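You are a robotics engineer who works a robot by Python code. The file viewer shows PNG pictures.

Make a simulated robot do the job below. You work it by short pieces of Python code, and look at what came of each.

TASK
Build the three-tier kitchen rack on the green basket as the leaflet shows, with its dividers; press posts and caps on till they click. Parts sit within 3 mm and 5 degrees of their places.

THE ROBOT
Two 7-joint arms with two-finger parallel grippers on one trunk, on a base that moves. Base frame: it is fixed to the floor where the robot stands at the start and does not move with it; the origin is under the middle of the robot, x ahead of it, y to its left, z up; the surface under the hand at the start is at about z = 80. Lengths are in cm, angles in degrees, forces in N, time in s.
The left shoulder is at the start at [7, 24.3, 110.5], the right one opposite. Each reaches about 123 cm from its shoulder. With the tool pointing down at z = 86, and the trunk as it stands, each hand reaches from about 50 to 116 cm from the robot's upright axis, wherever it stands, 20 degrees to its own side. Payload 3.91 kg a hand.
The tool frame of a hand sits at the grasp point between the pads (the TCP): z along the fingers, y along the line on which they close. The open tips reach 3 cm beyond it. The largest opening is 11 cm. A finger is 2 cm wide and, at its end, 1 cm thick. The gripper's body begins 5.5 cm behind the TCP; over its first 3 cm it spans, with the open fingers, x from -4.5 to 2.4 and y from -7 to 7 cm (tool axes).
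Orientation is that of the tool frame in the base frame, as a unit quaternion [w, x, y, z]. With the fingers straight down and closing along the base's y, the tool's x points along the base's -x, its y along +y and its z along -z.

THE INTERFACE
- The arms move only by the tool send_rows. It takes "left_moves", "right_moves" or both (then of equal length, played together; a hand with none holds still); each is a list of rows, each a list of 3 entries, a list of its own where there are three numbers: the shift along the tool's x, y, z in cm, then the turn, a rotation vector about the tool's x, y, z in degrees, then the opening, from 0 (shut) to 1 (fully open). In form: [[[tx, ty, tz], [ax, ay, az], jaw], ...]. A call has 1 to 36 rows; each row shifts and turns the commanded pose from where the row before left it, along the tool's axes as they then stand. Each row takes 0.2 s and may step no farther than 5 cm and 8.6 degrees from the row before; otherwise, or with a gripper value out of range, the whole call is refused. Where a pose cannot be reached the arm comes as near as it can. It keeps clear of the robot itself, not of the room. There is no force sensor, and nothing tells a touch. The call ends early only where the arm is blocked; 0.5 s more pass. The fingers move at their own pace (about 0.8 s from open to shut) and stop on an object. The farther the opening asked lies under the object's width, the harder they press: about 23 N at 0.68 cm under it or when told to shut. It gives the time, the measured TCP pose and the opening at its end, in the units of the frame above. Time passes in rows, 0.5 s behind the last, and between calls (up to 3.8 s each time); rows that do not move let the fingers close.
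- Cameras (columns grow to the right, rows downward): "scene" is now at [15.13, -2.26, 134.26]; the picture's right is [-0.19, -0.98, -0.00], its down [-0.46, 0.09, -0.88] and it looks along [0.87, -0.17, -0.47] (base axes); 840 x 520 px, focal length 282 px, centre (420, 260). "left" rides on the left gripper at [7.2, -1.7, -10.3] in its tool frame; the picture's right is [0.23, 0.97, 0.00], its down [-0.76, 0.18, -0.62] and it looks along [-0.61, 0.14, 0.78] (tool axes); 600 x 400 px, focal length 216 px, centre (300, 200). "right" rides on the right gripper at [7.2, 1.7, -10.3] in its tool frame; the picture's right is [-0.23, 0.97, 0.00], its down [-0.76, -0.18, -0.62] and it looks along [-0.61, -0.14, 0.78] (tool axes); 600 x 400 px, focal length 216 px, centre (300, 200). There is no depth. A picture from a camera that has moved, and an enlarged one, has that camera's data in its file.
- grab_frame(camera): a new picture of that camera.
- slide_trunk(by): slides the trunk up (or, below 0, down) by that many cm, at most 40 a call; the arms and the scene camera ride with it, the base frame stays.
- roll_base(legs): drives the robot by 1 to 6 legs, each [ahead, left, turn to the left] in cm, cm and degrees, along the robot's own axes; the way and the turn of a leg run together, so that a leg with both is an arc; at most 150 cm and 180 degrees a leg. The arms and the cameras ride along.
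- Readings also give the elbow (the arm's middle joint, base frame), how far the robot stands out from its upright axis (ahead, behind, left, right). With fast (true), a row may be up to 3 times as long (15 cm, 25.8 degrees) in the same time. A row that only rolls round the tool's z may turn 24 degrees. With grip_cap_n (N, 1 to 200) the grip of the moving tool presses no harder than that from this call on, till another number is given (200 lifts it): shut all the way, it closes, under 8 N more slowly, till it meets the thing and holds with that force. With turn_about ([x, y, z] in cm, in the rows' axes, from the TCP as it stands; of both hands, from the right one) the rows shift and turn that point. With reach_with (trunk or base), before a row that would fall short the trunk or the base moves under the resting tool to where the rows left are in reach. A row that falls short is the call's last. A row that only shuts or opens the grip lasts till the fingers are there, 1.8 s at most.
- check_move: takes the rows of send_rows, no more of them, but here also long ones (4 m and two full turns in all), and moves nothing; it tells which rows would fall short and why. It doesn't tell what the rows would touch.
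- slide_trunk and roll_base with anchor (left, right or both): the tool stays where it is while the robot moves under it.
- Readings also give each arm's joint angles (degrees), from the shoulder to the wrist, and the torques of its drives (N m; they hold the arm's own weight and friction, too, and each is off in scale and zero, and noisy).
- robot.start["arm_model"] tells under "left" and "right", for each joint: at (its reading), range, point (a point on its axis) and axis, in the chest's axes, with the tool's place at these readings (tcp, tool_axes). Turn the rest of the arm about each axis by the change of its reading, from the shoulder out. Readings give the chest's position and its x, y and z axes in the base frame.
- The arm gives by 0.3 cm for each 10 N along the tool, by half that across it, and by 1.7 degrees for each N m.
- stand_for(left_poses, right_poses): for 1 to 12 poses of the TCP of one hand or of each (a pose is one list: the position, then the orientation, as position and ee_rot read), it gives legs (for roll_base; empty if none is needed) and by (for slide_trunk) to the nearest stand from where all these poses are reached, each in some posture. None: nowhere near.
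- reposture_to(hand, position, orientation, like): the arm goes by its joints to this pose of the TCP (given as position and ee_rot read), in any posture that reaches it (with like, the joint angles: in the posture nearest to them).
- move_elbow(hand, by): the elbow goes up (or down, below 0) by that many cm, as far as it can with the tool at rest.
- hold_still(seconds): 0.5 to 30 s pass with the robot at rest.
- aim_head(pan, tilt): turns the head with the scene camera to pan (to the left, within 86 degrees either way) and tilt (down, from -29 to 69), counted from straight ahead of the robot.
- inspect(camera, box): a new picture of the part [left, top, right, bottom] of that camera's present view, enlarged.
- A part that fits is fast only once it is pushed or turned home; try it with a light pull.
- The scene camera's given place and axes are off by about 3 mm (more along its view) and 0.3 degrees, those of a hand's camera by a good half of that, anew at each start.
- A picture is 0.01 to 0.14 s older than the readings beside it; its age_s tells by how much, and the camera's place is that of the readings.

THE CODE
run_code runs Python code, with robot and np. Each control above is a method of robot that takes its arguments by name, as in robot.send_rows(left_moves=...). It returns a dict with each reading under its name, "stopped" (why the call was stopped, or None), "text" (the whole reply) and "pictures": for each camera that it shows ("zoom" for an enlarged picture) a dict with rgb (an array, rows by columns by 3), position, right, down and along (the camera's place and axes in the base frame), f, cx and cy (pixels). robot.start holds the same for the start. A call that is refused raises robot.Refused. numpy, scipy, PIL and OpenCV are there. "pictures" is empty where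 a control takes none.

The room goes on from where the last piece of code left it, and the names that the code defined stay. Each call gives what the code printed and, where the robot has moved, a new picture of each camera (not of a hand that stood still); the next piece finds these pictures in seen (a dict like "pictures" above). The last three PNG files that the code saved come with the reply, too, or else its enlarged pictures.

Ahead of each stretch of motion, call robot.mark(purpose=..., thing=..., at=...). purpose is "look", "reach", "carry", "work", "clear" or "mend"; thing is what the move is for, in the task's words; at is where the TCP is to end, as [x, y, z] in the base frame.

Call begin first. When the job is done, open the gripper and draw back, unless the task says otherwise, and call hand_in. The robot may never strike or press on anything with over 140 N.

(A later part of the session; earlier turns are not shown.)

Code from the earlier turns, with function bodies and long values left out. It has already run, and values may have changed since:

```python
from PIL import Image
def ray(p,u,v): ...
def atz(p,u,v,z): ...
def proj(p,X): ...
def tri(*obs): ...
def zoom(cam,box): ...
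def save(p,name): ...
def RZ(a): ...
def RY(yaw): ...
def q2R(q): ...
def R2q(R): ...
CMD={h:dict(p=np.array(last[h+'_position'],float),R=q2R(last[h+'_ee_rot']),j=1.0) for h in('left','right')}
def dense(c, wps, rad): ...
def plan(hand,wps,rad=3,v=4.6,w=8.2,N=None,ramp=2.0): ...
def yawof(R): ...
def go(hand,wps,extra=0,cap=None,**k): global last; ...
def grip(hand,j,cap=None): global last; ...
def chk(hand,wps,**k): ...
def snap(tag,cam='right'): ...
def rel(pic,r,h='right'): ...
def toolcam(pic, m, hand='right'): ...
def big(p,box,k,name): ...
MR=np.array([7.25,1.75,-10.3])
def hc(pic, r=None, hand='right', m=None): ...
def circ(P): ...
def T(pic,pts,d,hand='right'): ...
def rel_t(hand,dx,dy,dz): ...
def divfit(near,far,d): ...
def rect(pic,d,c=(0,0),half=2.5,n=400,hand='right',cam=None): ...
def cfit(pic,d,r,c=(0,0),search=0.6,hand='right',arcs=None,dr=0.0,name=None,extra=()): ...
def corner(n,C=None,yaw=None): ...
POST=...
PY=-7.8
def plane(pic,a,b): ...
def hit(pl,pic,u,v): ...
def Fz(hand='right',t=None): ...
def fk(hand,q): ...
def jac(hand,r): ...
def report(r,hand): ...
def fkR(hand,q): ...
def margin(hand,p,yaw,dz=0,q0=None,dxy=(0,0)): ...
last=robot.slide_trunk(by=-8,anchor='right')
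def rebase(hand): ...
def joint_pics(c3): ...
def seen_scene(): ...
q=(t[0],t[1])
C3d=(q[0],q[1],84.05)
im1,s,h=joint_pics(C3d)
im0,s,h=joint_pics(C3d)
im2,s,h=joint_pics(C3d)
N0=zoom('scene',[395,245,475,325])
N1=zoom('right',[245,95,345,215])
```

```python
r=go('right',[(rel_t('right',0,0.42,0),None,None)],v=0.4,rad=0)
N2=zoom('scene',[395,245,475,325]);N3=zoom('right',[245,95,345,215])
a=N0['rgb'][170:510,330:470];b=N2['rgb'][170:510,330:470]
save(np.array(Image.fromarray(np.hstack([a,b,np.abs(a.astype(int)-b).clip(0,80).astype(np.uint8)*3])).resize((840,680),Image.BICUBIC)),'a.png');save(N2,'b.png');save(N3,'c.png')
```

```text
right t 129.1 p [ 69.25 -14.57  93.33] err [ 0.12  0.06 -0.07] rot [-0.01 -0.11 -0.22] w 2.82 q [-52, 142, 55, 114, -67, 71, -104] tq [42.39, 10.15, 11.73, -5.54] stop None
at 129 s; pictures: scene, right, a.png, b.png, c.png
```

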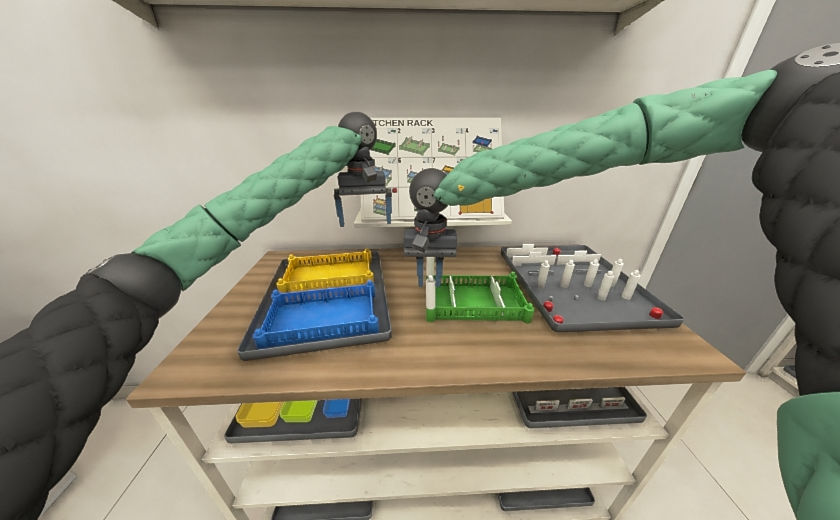

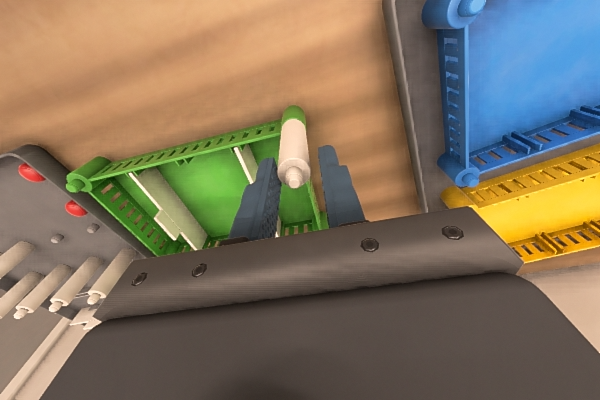

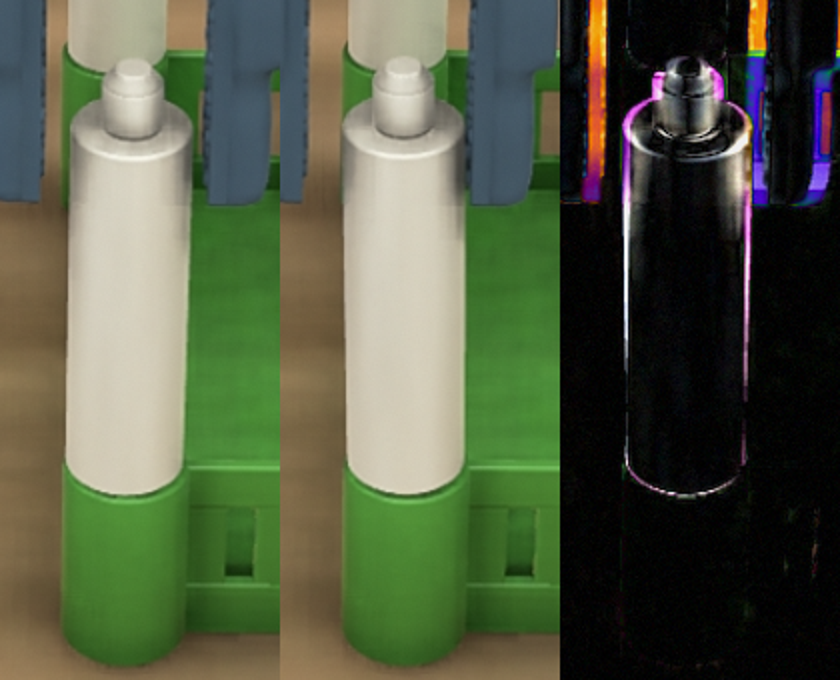

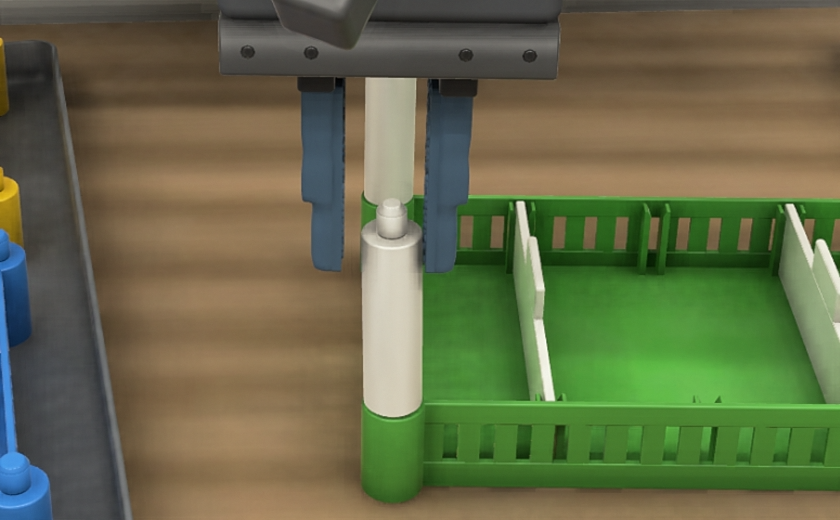

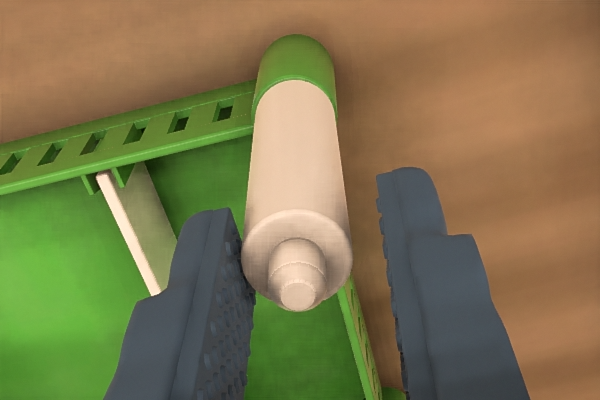

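```python
q2=rel_t('right',0.04,-0.5,0)[:2]
r=go('right',[((*q2,94.6),None,None),((*q2,96.4),None,None)],v=1.5,rad=0)
r=grip('right',0)
t0=last['right_joint torques'][0]
r=go('right',[((*q2,94.15),None,None)],v=0.6,rad=0,extra=2);print(Fz())
N2=zoom('scene',[395,245,475,325]);im1,s,h=joint_pics(C3d)
r=go('right',[((*q2,96.1),None,None)],v=0.8,rad=0)
r=grip('right',0.16)
r=go('right',[((*q2,94.6),None,None)],v=1,rad=0)
r=grip('right',0,cap=1.5)
N3=zoom('scene',[395,245,475,325])
r=go('right',[((*q2,94.95),None,None)],v=0.5,rad=0)
N4=zoom('scene',[395,245,475,325])
save(np.array(Image.fromarray(np.hstack([x['rgb'][150:510,330:470] for x in (N2,N3,N4)])).resize((840,720),Image.BICUBIC)),'a.png')
```

```text
right t 130.4 p [ 68.83 -14.99  96.35] err [-0.15  0.12 -0.05] rot [-0.02 -0.23 -0.22] w 2.82 q [-51, 141, 57, 114, -65, 73, -105] tq [39.82, 9.16, 11.1, -6.74] stop None
right t 131.8 p [ 68.9  -15.03  96.39] err [-0.08  0.08 -0.01] rot [ 0.1  -0.13 -0.22] w 0.0 q [-51, 141, 57, 114, -65, 73, -105] tq [40.04, 10.35, 9.29, -7.06] stop None
right t 133.7 p [ 68.95 -14.87  95.64] err [-0.03  0.24  1.49] rot [ 0.29 -0.49 -0.1 ] w 0.0 q [-51, 141, 56, 114, -66, 72, -105] tq [16.35, 13.98, -4.73, 2.5] stop None
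38.2
right t 135.1 p [ 68.99 -15.06  95.98] err [ 0.01  0.05 -0.12] rot [ 0.11 -0.01 -0.1 ] w 0.0 q [-51, 141, 57, 114, -66, 73, -105] tq [40.06, 10.49, 10.16, -7.15] stop None
right t 135.9 p [ 68.95 -15.1   96.01] err [-0.03  0.01 -0.09] rot [ 0.11 -0.01 -0.1 ] w 1.78 q [-51, 141, 57, 114, -65, 73, -105] tq [40.2, 10.62, 10.67, -7.02] stop None
right t 137.0 p [ 68.96 -15.1   94.68] err [-0.02  0.01  0.08] rot [ 0.11 -0.01 -0.1 ] w 1.78 q [-52, 141, 56, 114, -66, 72, -105] tq [39.68, 9.53, 10.59, -6.49] stop None
right t 138.7 p [ 68.98 -15.06  94.66] err [-0.    0.05  0.06] rot [ 0.   0.  -0.1] w 1.04 q [-52, 141, 56, 114, -66, 72, -105] tq [39.88, 9.37, 12.59, -7.18] stop None
right t 139.6 p [ 68.98 -15.13  94.93] err [-0.   -0.02 -0.02] rot [ 0.   0.  -0.1] w 1.05 q [-51, 141, 56, 114, -66, 72, -105] tq [40.81, 10.38, 12.05, -6.17] stop None
at 140 s; pictures: scene, right, a.png
```

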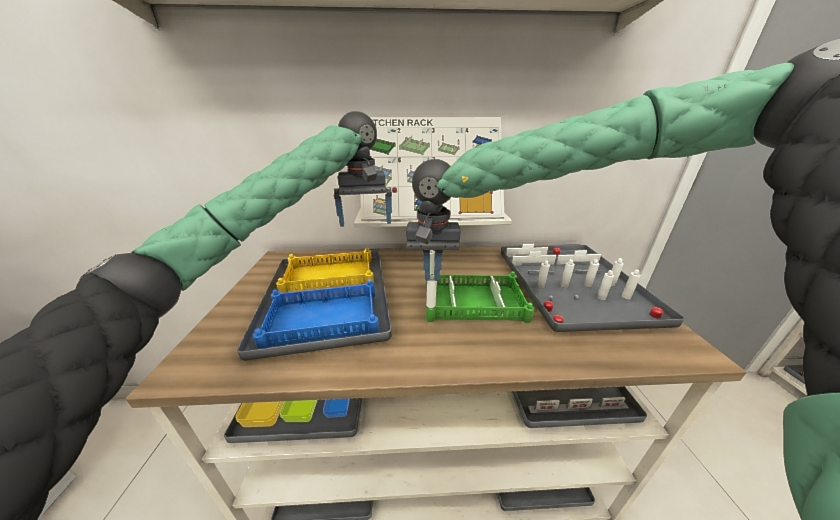

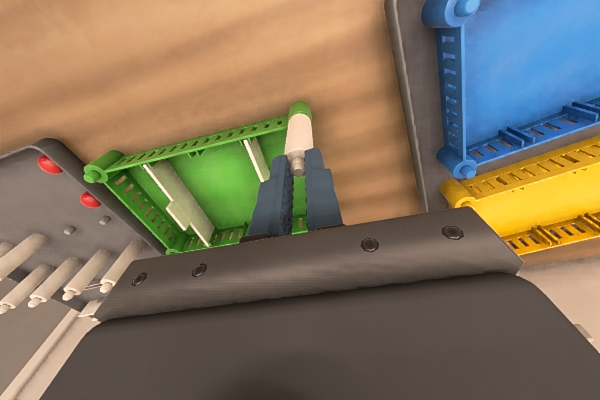

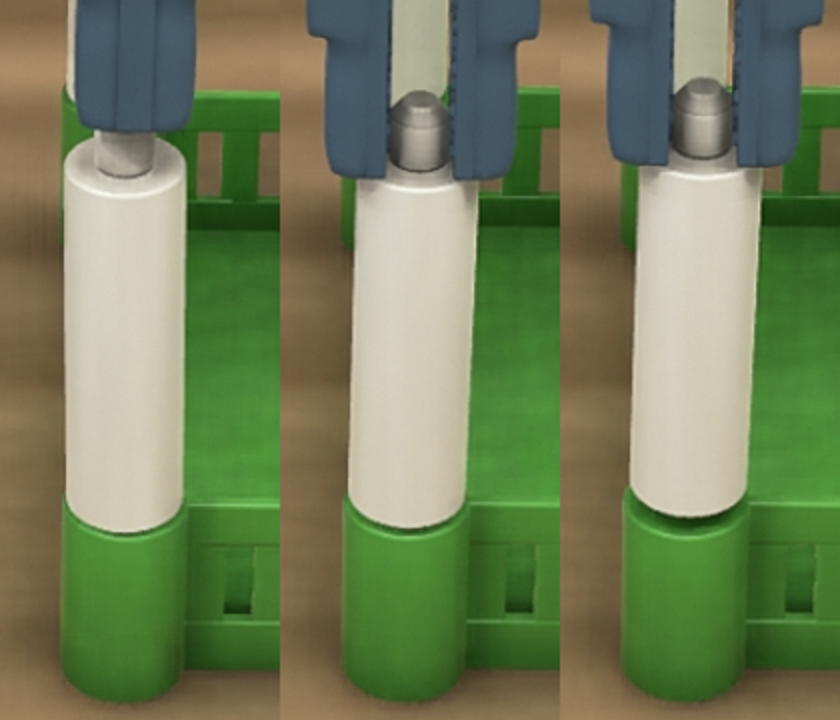

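```python
r=go('right',[((*q2,95.3),None,None),((*q2,96.9),None,None)],v=0.8,rad=0,cap=4)
N5=zoom('scene',[395,245,475,325]);N6=zoom('right',[260,80,340,160])
a=cfit(N6,10.65,1.1,arcs=[(-75,75)],search=.7,name='a.png')[0];b=cfit(N6,12.9,1.2,arcs=[(-95,95)],search=.7,name='b.png')[0];print(a,b)
save(N5,'c.png')
```

```text
right t 140.9 p [ 68.97 -14.9   96.85] err [-0.01  0.21 -0.05] rot [ 0.   0.  -0.1] w 1.05 q [-50, 141, 56, 114, -64, 74, -106] tq [40.47, 9.61, 11.28, -6.27] stop None
[0.07 0.09] [-0.68 -0.09]
at 141 s; pictures: scene, right, a.png, b.png, c.png
```

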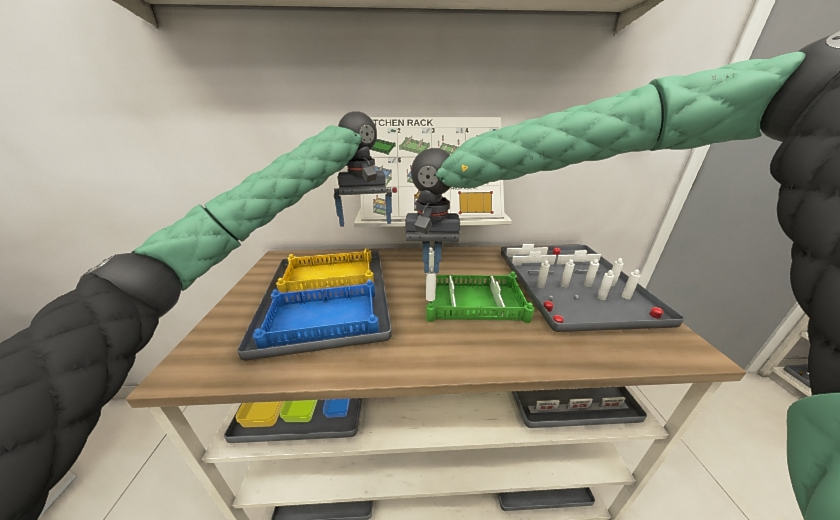

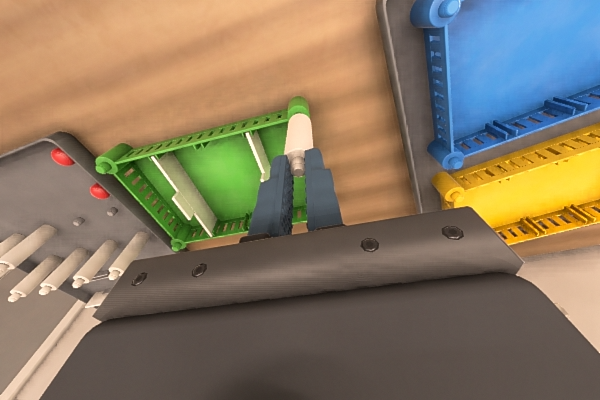

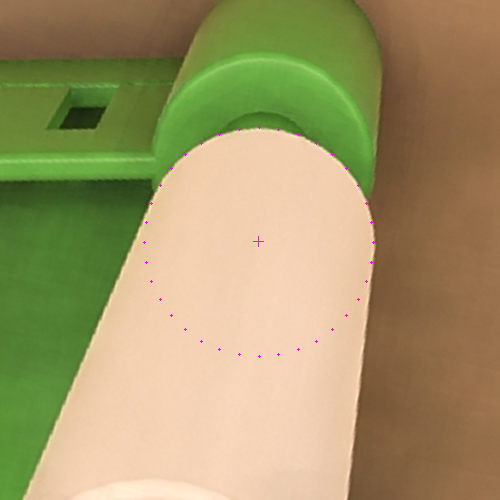

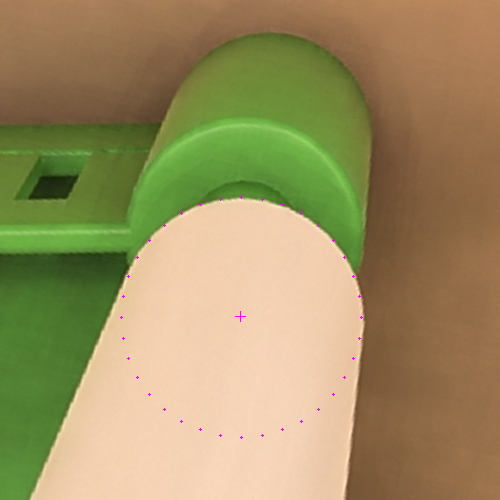

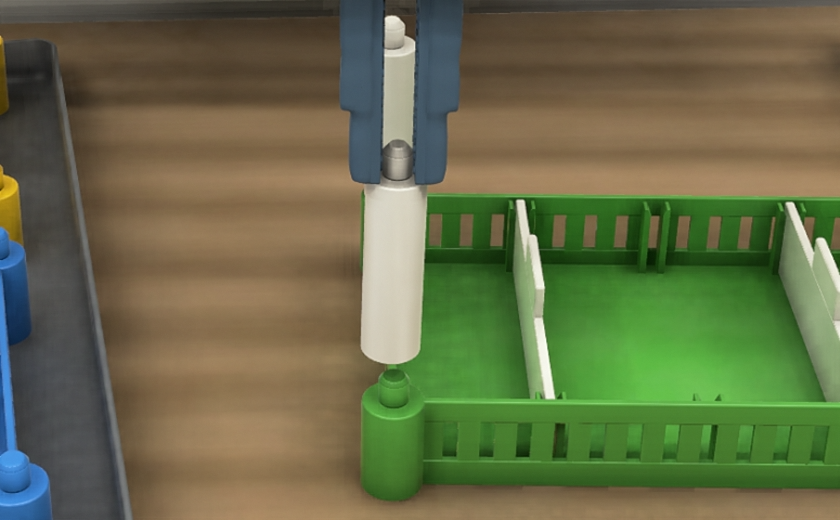

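```python
q2=rel_t('right',0.0,-0.08,0)[:2]
r=go('right',[((*q2,95.2),None,None)],v=0.5,rad=0)
N3=zoom('scene',[395,245,475,325])
r=grip('right',0.16)
N4=zoom('scene',[395,245,475,325]);im2,s,h=joint_pics(C3d)
save(np.array(Image.fromarray(np.hstack([x['rgb'][150:510,330:470] for x in (N0,N3,N4)])).resize((840,720),Image.BICUBIC)),'a.png');save(im2,'b.png')
```

```text
right t 142.5 p [ 69.09 -15.16  95.13] err [ 0.12  0.03 -0.07] rot [ 0.   0.  -0.1] w 1.05 q [-51, 141, 56, 114, -66, 73, -105] tq [40.0, 8.45, 12.16, -5.94] stop None
right t 143.1 p [ 69.12 -15.14  95.17] err [ 0.15  0.05 -0.03] rot [ 0.13  0.1  -0.1 ] w 1.78 q [-51, 141, 56, 114, -66, 73, -105] tq [40.62, 9.15, 11.28, -6.67] stop None
at 143 s; pictures: scene, right, a.png, b.png
```

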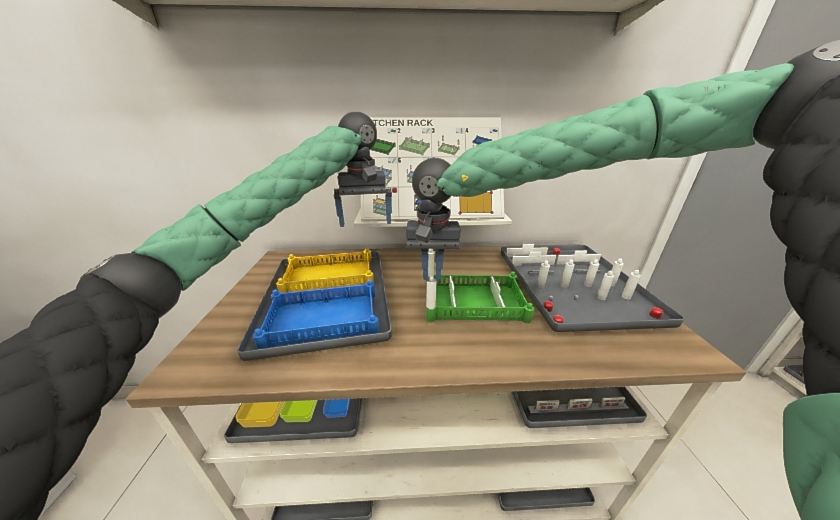

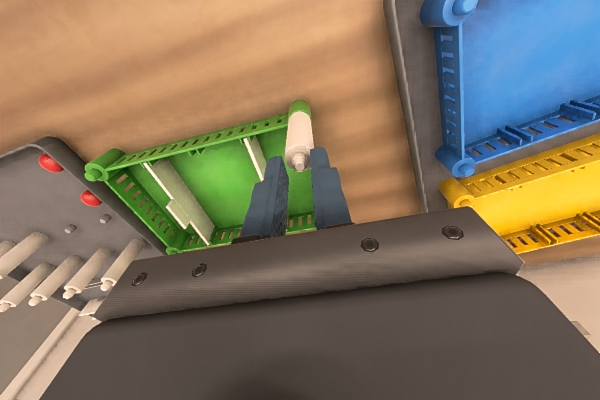

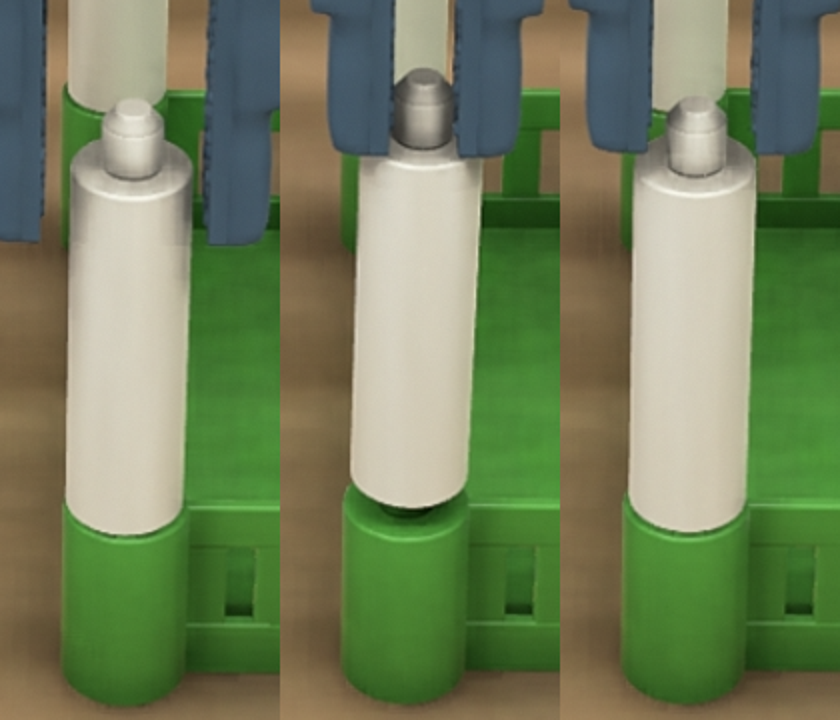

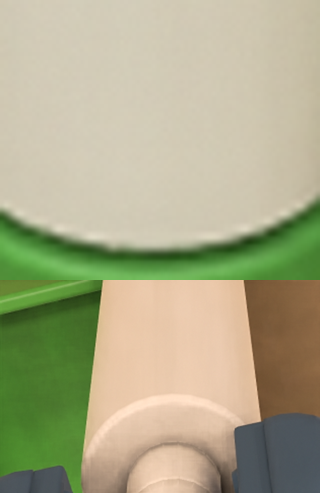

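```python
N6=zoom('right',[260,110,340,190]);c=cfit(N6,3.8,1.1,search=.5)[0];print(c)
q2=rel_t('right',c[0],c[1],0)[:2]
robot.mark(purpose='work',thing='post',at=[*q2,94.3])
r=go('right',[((*q2,94.7),None,.115)],v=0.6,rad=0,extra=1,cap=200)
r=go('right',[((*q2,92.85),None,None)],v=0.6,rad=0,extra=2);print(Fz())
N4=zoom('scene',[395,245,475,325])
robot.mark(purpose='clear',thing='post',at=[*q2,97.5])
r=go('right',[((*q2,94.6),None,None)],v=0.9,rad=0)
robot.mark(purpose='reach',thing='post',at=[*POST[5],84.6])
r=go('right',[((*q2,97.6),None,.2),((73,-35,97),None,.42),((*POST[5],92.8),PY,.42)],rad=[1.0,5])
H1=zoom('right',[245,95,345,195]);H2=zoom('scene',[405,235,545,325])
c,rr,_=cfit(H1,5.0,1.1,dr=0.03,name='a.png');print(c,rr)
save(N4,'b.png');save(H2,'c.png')
```

```text
[0.08 0.08]
right t 144.3 p [ 68.95 -15.07  94.77] err [0.04 0.03 0.07] rot [ 0.13  0.1  -0.1 ] w 1.28 q [-52, 141, 56, 114, -66, 72, -105] tq [41.24, 10.09, 11.74, -4.46] stop None
right t 146.0 p [ 69.07 -15.01  94.58] err [0.16 0.09 1.73] rot [ 0.22 -0.14  0.13] w 1.28 q [-52, 141, 56, 114, -66, 72, -105] tq [16.14, 14.33, -4.21, -0.57] stop None
38.5
right t 147.3 p [ 68.98 -15.16  94.67] err [ 0.07 -0.06  0.07] rot [0.14 0.22 0.01] w 1.28 q [-51, 141, 56, 114, -66, 72, -105] tq [42.17, 9.84, 11.54, -6.87] stop None
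right t 149.9 p [ 76.5  -49.98  92.96] err [-0.04 -0.09  0.16] rot [ 0.35  0.09 -0.34] w 4.66 q [-50, 118, 48, 98, -73, 82, -143] tq [36.24, 23.54, 13.17, -3.47] stop None
[-0.19  0.02] 1.1
at 150 s; pictures: scene, right, a.png, b.png, c.png
```

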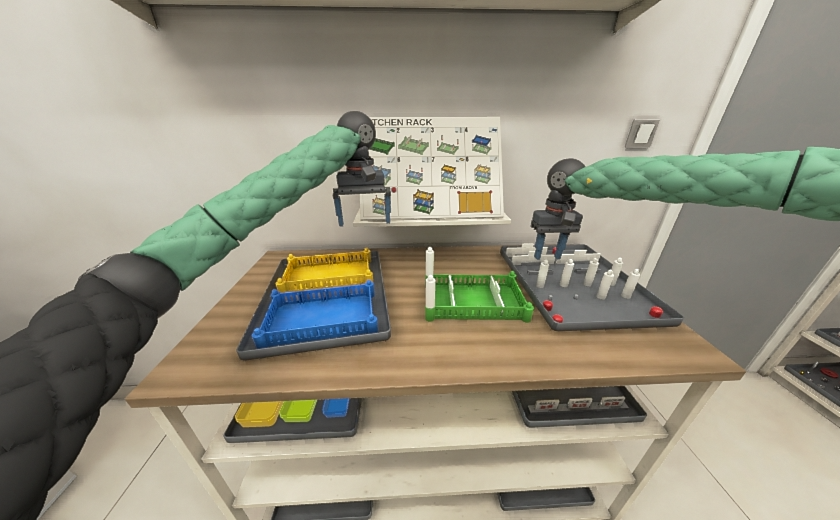

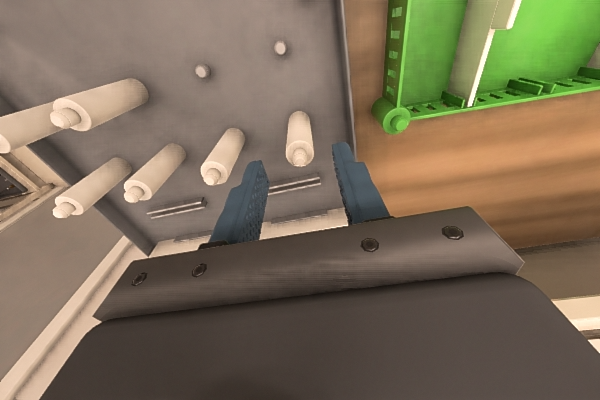

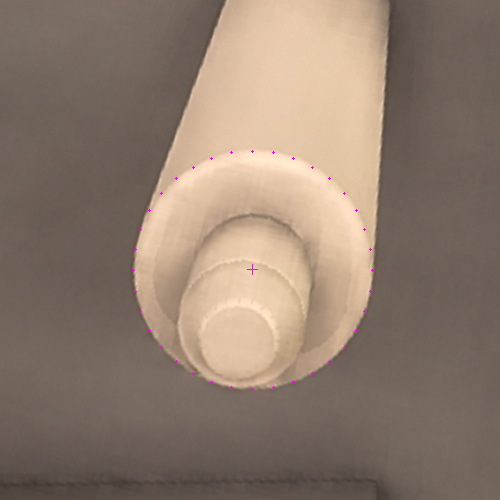

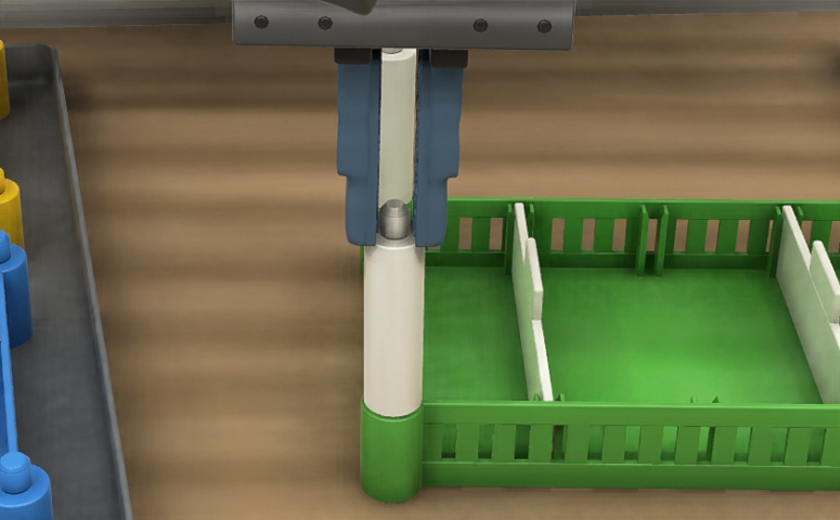

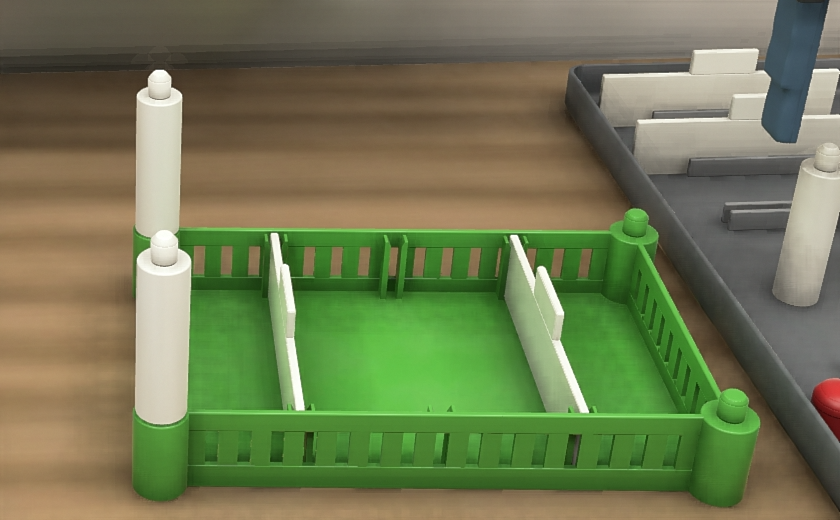

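```python
def totool(X,hand='right'):
    c_=CMD[hand];return c_['R'].T@(np.array(X,float)-c_['p'])
def zoomat(X,hand='right',half=37):
    cam=toolcam(dict(f=215.7,cx=300,cy=200),MR if hand=='right' else ML,hand);uv=proj(cam,X)
    u=min(max(uv[0],half*1.35),600-half*1.35);v=min(max(uv[1],half*.9),400-half*.9)
    return zoom(hand,[u-half*1.35,v-half*.9,u+half*1.35,v+half*.9])
X=totool((*corner('FR'),84.05));H5=zoomat(X);b=cfit(H5,X[2],1.2,c=X[:2],search=.6,name='c.png')[0];FRc=rel_t('right',b[0],b[1],0)[:2];print(X,b,FRc)
t=rel_t('right',c[0],c[1],0)
r=go('right',[((t[0],t[1],90.5),None,.36),((t[0],t[1],84.6),None,.3)],v=3)
r=grip('right',0,cap=200)
robot.mark(purpose='carry',thing='post',at=[*FRc,87.3])
r=go('right',[((t[0],t[1],91.6),None,None),((*FRc,91.2),-12.3,None)],rad=[2.0],v=3.5)
H4=zoom('right',[260,100,335,175])
a=cfit(H4,4.3,1.1,arcs=[(-65,65)],search=.5,name='a.png')[0];b=cfit(H4,7.2,1.2,arcs=[(-95,95)],search=.5,name='b.png')[0];print(a,b)
```

```text
[-1.29  8.54  8.75] [-0.87  8.53] [ 78.56 -41.56]
right t 151.4 p [ 76.65 -49.85  84.64] err [-0.08  0.04  0.04] rot [-0.24 -0.21 -0.34] w 3.28 q [-52, 120, 42, 99, -75, 72, -142] tq [37.91, 19.68, 12.74, -3.4] stop None
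right t 151.9 p [ 76.67 -49.9   84.61] err [-0.06 -0.01  0.01] rot [-0.13 -0.22 -0.34] w 2.1 q [-53, 120, 42, 99, -75, 72, -142] tq [37.5, 20.58, 13.68, -5.89] stop None
right t 153.8 p [ 78.42 -41.59  91.16] err [-0.14 -0.03 -0.04] rot [-0.11  0.01 -0.1 ] w 2.1 q [-50, 127, 44, 100, -69, 75, -133] tq [39.1, 19.82, 12.98, -6.08] stop None
[-0.11 -0.02] [-0.29  0.03]
at 154 s; pictures: scene, right, c.png, a.png, b.png
```

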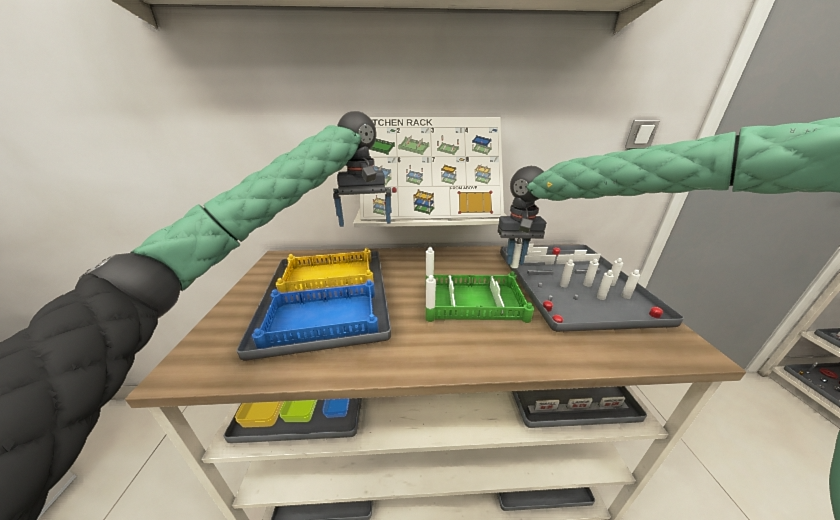

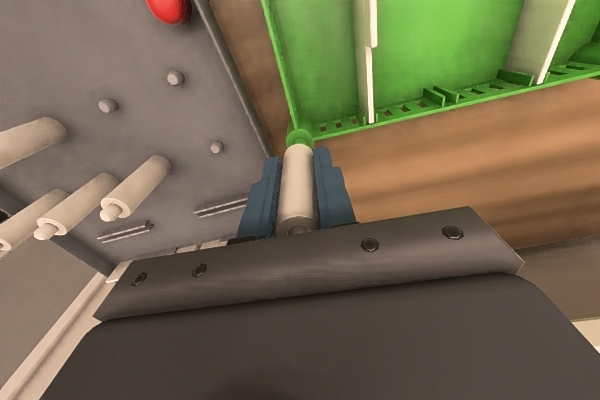

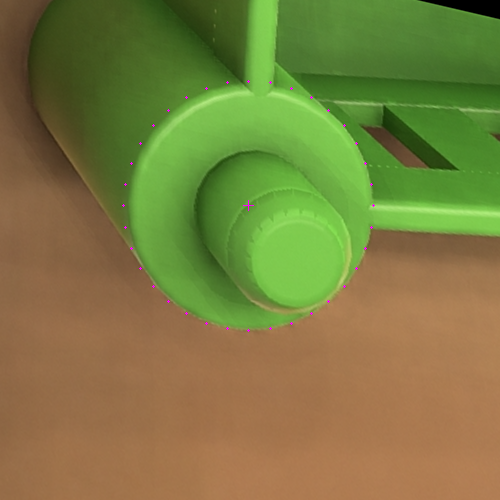

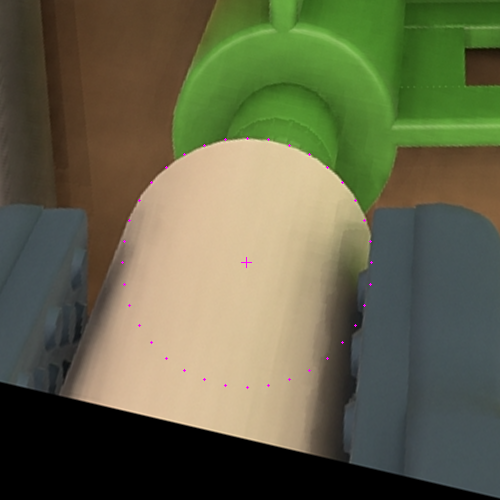

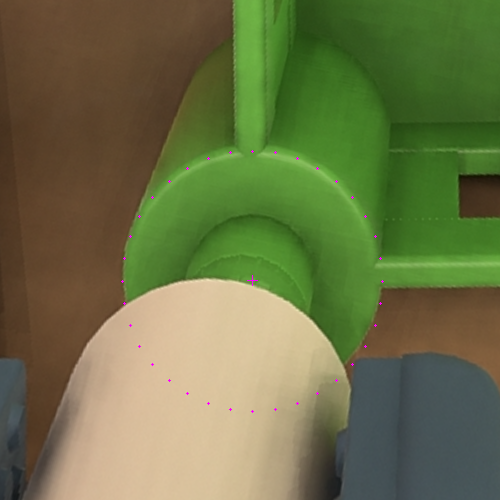

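```python
t=rel_t('right',b[0]-a[0],b[1]-a[1],0);q=(t[0],t[1]);C3d=(q[0],q[1],84.05)
t0=last['right_joint torques'][0]
r=go('right',[((*q,90.3),None,None),((*q,88.5),None,None)],v=0.8,rad=0);print(Fz())
im0,s,h=joint_pics(C3d)
robot.mark(purpose='work',thing='post',at=[*q,88.2])
r=go('right',[((*q,87.1),None,None)],v=0.6,rad=0);print(Fz())
im1,s,h=joint_pics(C3d);zc=last['right_position'][2]
r=go('right',[((*q,zc-0.1),None,None)],v=0.6,rad=0);print(Fz())
r=go('right',[((*q,zc+0.35),None,None)],v=0.4,rad=0,cap=2);print(Fz())
im2,s,h=joint_pics(C3d)
save(np.hstack([im0,im1,im2]),'a.png');save(zoom('scene',[470,235,550,305]),'c.png')
```

```text
right t 155.3 p [ 78.8  -41.4   88.46] err [ 0.06  0.14 -0.04] rot [-0.11  0.01  0.01] w 2.1 q [-52, 128, 43, 100, -70, 72, -133] tq [40.49, 18.68, 11.38, -7.16] stop None
-1.9
right t 156.5 p [ 78.74 -41.33  88.23] err [0.   0.21 1.13] rot [-0.13 -0.1   0.01] w 2.1 q [-52, 128, 43, 99, -70, 72, -133] tq [23.54, 15.57, 1.62, -0.87] stop None
21.7
right t 157.5 p [ 78.84 -41.39  88.17] err [0.1  0.15 0.04] rot [-0.11  0.01  0.01] w 2.1 q [-52, 128, 42, 100, -70, 72, -133] tq [38.74, 18.61, 12.19, -5.2] stop None
0.5
right t 158.5 p [ 78.95 -41.47  88.52] err [ 0.21  0.07 -0.06] rot [-0.11  0.01  0.01] w 2.18 q [-51, 128, 43, 100, -70, 72, -133] tq [41.69, 18.04, 11.63, -6.46] stop None
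-3.6
at 159 s; pictures: scene, right, a.png, c.png
```

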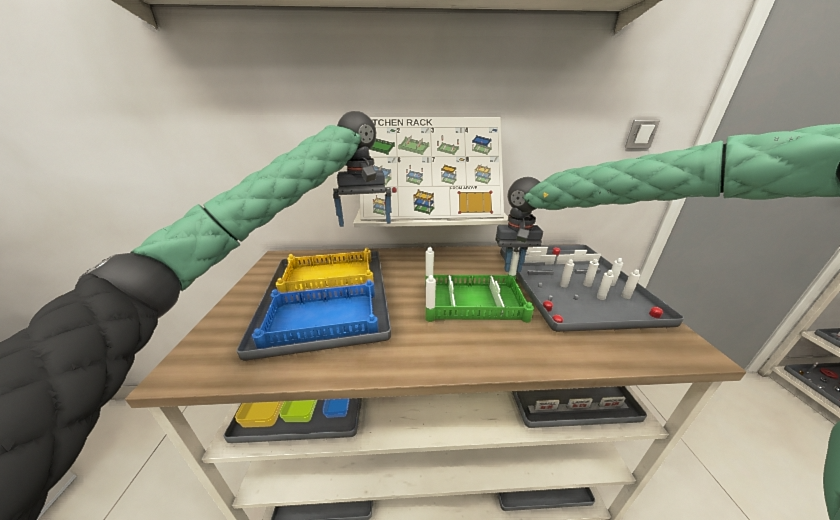

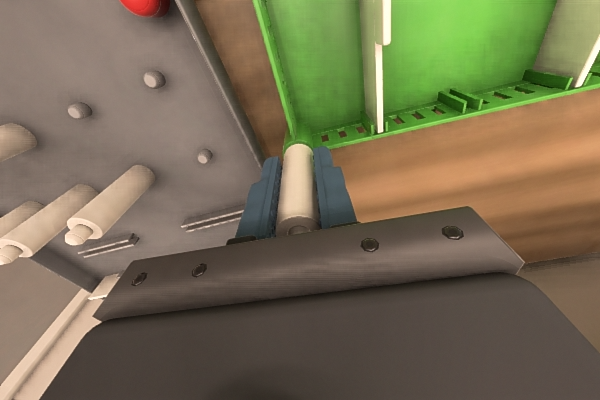

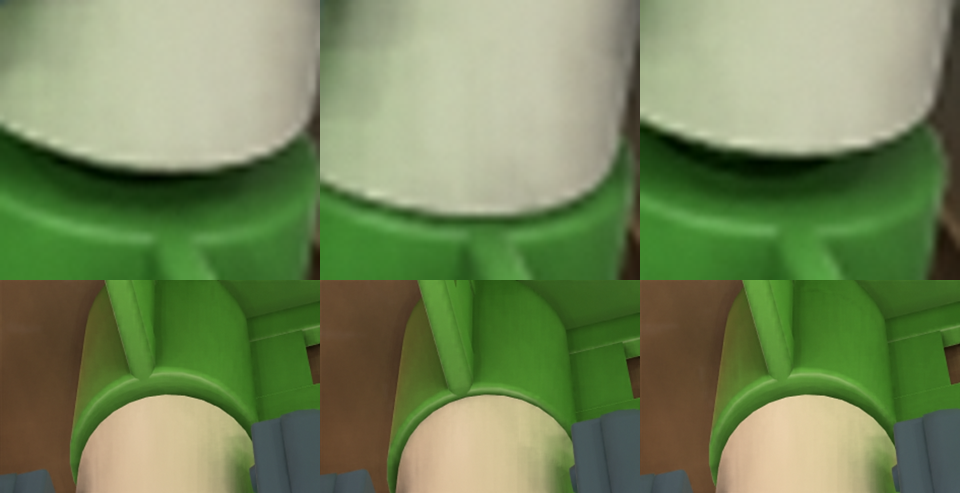

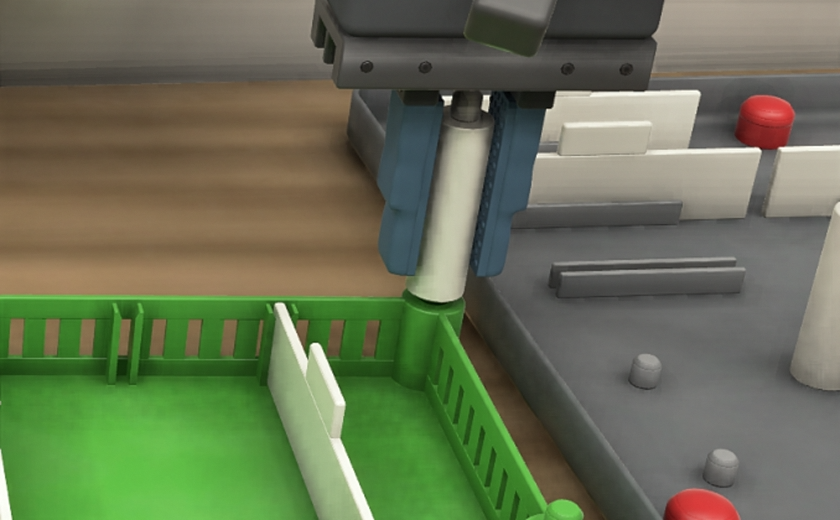

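```python
r=go('right',[((*q,90.6),None,None)],v=1.3,rad=0,cap=200)
r=go('right',[((*q,zc-0.22),None,None)],v=0.6,rad=0,extra=1);t0=40.8;print(Fz())
im0,s,h=joint_pics(C3d)
r=go('right',[((*q,zc+0.25),None,None)],v=0.4,rad=0,cap=3);print(Fz())
im1,s,h=joint_pics(C3d)
r=go('right',[((*q,zc-0.68),None,None)],v=0.4,rad=0,cap=200,extra=1);print(Fz())
im2,s,h=joint_pics(C3d)
r=go('right',[((*q,zc+0.25),None,None)],v=0.4,rad=0,cap=3);print(Fz())
im3,s,h=joint_pics(C3d)
save(np.hstack([im0,im1,im2,im3]),'a.png')
```

```text
right t 159.8 p [ 78.73 -41.49  90.54] err [-0.01  0.05 -0.06] rot [0.   0.   0.01] w 2.13 q [-51, 127, 44, 99, -69, 74, -133] tq [38.63, 17.34, 11.53, -5.93] stop None
right t 161.7 p [ 78.81 -41.4   88.18] err [0.07 0.14 0.17] rot [0.   0.   0.01] w 2.13 q [-52, 128, 43, 100, -70, 72, -133] tq [37.27, 16.94, 11.33, -6.09] stop None
4.9
right t 162.6 p [ 78.84 -41.61  88.33] err [ 0.1  -0.07 -0.15] rot [ 0.23 -0.02  0.01] w 2.17 q [-52, 128, 43, 100, -70, 72, -133] tq [39.93, 17.81, 11.65, -5.2] stop None
1.2
right t 163.9 p [ 78.68 -41.46  88.15] err [-0.06  0.08  0.6 ] rot [ 0.1  -0.13  0.01] w 2.13 q [-52, 128, 43, 99, -70, 72, -133] tq [29.28, 18.88, 6.23, -4.66] stop None
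16.1
right t 165.1 p [ 78.79 -41.47  88.47] err [ 0.05  0.07 -0.01] rot [ 0.11 -0.01  0.01] w 2.19 q [-52, 128, 43, 100, -70, 72, -133] tq [40.62, 18.69, 12.29, -5.92] stop None
0.3
at 165 s; pictures: scene, a.png
```

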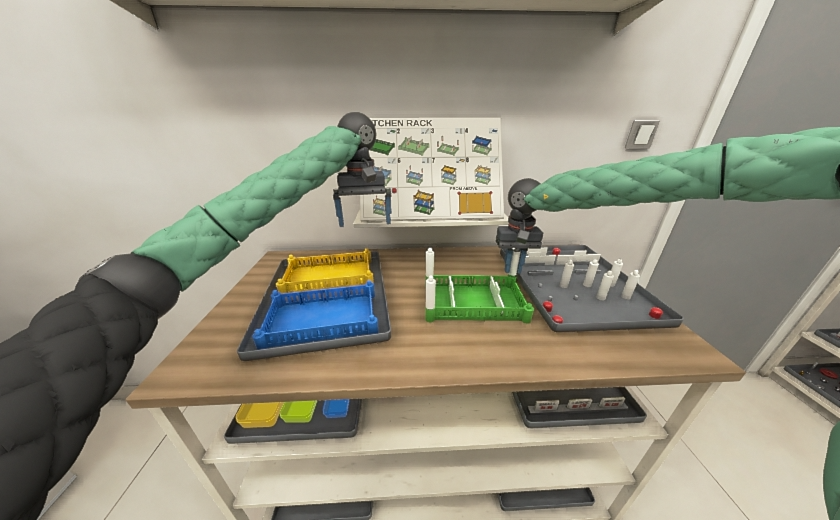

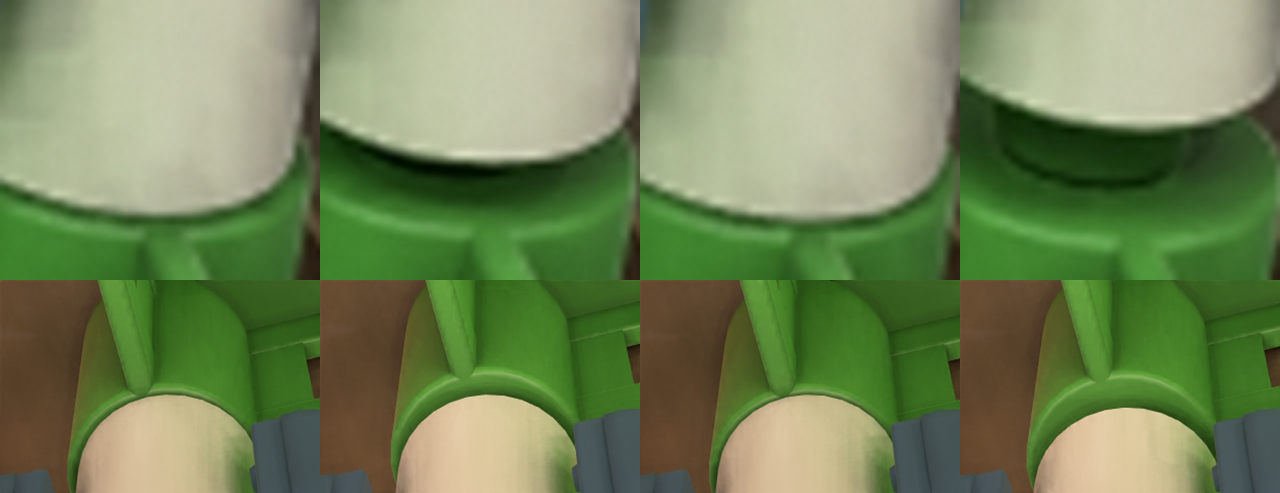

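```python
r=go('right',[((*q,90.3),None,None)],v=1.3,rad=0,cap=200)
r=go('right',[((*q,88.0),None,None),((*q,85.2),None,None)],v=0.7,rad=0,extra=1);print(Fz())
im0,s,h=joint_pics(C3d);save(im0,'b.png')
r=go('right',[((*q,87.1),None,None)],v=0.9,rad=0)
robot.mark(purpose='clear',thing='post',at=[*q,97])
r=grip('right',0.3)
robot.mark(purpose='reach',thing='post',at=[*POST[6],84.6])
r=go('right',[((*q,97.3),None,.36),((77,-51,96.8),-9,.42),((*POST[6],92.8),PY,.42)],rad=[1.0,3])
H1=zoom('right',[245,95,345,195]);H2=zoom('scene',[405,235,545,325])
c,rr,_=cfit(H1,5.0,1.1,dr=0.03,name='a.png');print(c,rr)
save(H2,'c.png')
```

```text
right t 166.3 p [ 78.83 -41.41  90.33] err [0.09 0.13 0.03] rot [0.13 0.1  0.01] w 2.12 q [-51, 128, 44, 99, -69, 74, -133] tq [40.52, 19.04, 11.73, -5.1] stop None
right t 168.5 p [ 78.77 -41.4   87.1 ] err [0.03 0.14 1.9 ] rot [ 0.19 -0.37  0.01] w 2.13 q [-51, 129, 40, 99, -69, 69, -134] tq [4.24, 16.21, -7.98, 2.86] stop None
50.9
right t 169.9 p [ 78.8  -41.54  87.18] err [0.06 0.   0.08] rot [ 0.33 -0.15  0.01] w 2.13 q [-51, 129, 40, 100, -69, 69, -134] tq [37.96, 17.34, 9.36, -5.54] stop None
right t 170.7 p [ 78.71 -41.54  87.21] err [-0.03  0.    0.11] rot [ 0.33 -0.15  0.01] w 3.37 q [-51, 129, 40, 100, -69, 69, -134] tq [38.68, 18.11, 10.86, -4.91] stop None
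right t 172.8 p [ 75.68 -56.99  92.67] err [ 0.01  0.04 -0.13] rot [ 0.22 -0.13 -0.22] w 4.5 q [-42, 117, 37, 95, -71, 79, -151] tq [32.5, 27.48, 13.0, -5.45] stop None
[-0.18 -0.15] 1.11
at 173 s; pictures: scene, right, b.png, a.png, c.png
```

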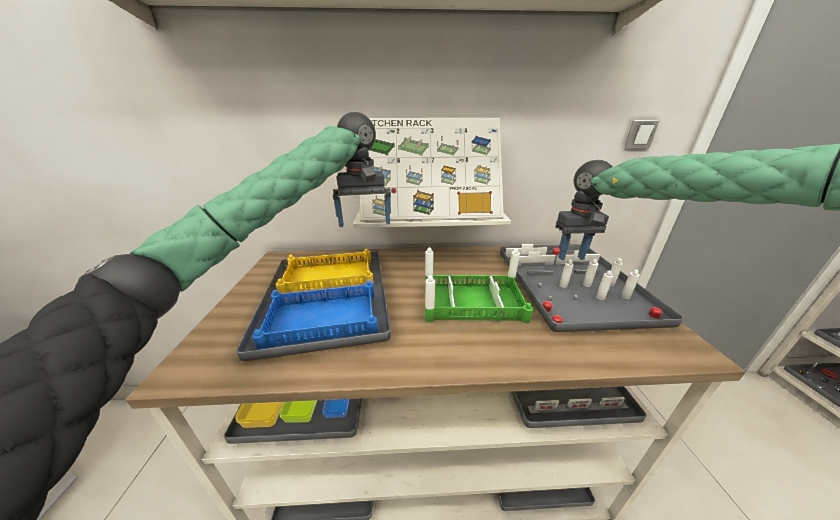

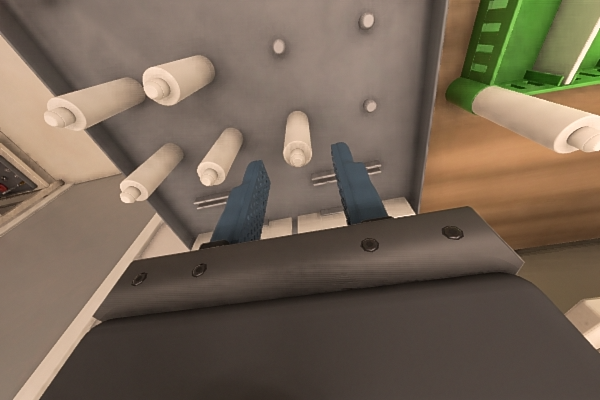

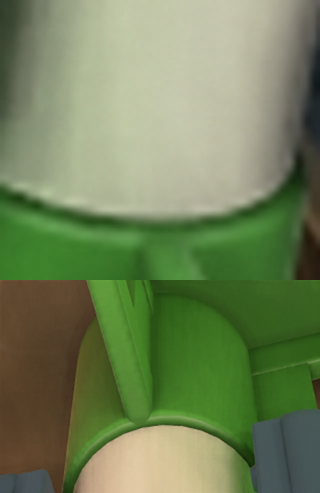

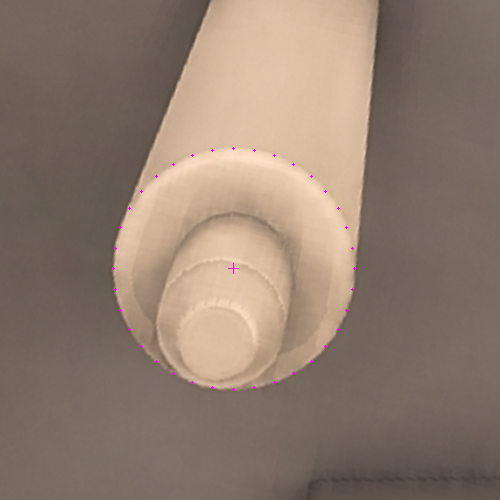

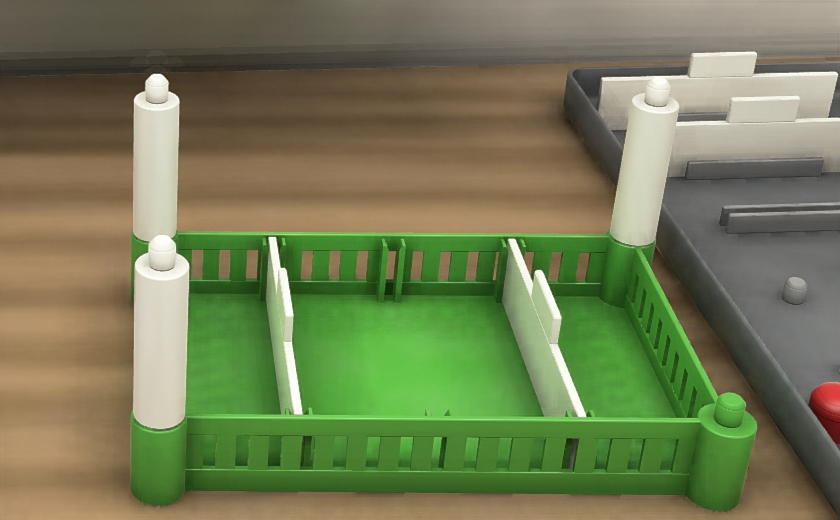

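```python
def pick_post(c,zg=84.6):
    t=rel_t('right',c[0],c[1],0)
    go('right',[((t[0],t[1],90.5),None,.36),((t[0],t[1],zg),None,.3)],v=3)
    grip('right',0,cap=200);return t
def align_post(zboss,db=4.3,search=.5):
    H4=zoom('right',[260,95,335,175]);d=(CMD['right']['p'][2]+last['right_position'][2])/2-zboss
    a=cfit(H4,db,1.1,arcs=[(-65,65)],search=.4,name='a.png')[0];b=cfit(H4,d,1.2,arcs=[(-95,95)],search=search,name='b.png')[0];print(a,b,b-a);return b-a
t=pick_post(c);cc=(63.95,-38.35)
robot.mark(purpose='carry',thing='post',at=[*cc,87.3])
r=go('right',[((t[0],t[1],91.6),None,None),((*cc,91.2),-12.3,None)],rad=[2.0])
off=align_post(84.0)
```

```text
right t 174.4 p [ 75.79 -57.16  84.5 ] err [-0.03  0.04 -0.1 ] rot [-0.02 -0.23 -0.22] w 3.36 q [-48, 117, 35, 96, -74, 72, -150] tq [33.98, 24.61, 12.46, -3.43] stop None
right t 175.0 p [ 75.82 -57.21  84.5 ] err [-0.   -0.01 -0.1 ] rot [ 0.11 -0.12 -0.22] w 2.16 q [-48, 117, 35, 96, -74, 72, -150] tq [34.76, 22.53, 14.3, -7.16] stop None
right t 177.2 p [ 63.86 -38.31  91.11] err [-0.09  0.04 -0.09] rot [ 0.11 -0.01  0.01] w 2.15 q [-38, 119, 37, 121, -73, 74, -122] tq [29.4, 23.67, 11.67, -7.56] stop None
[ 0.   -0.02] [-0.17 -0.16] [-0.18 -0.14]
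at 177 s; pictures: scene, right, a.png, b.png
```

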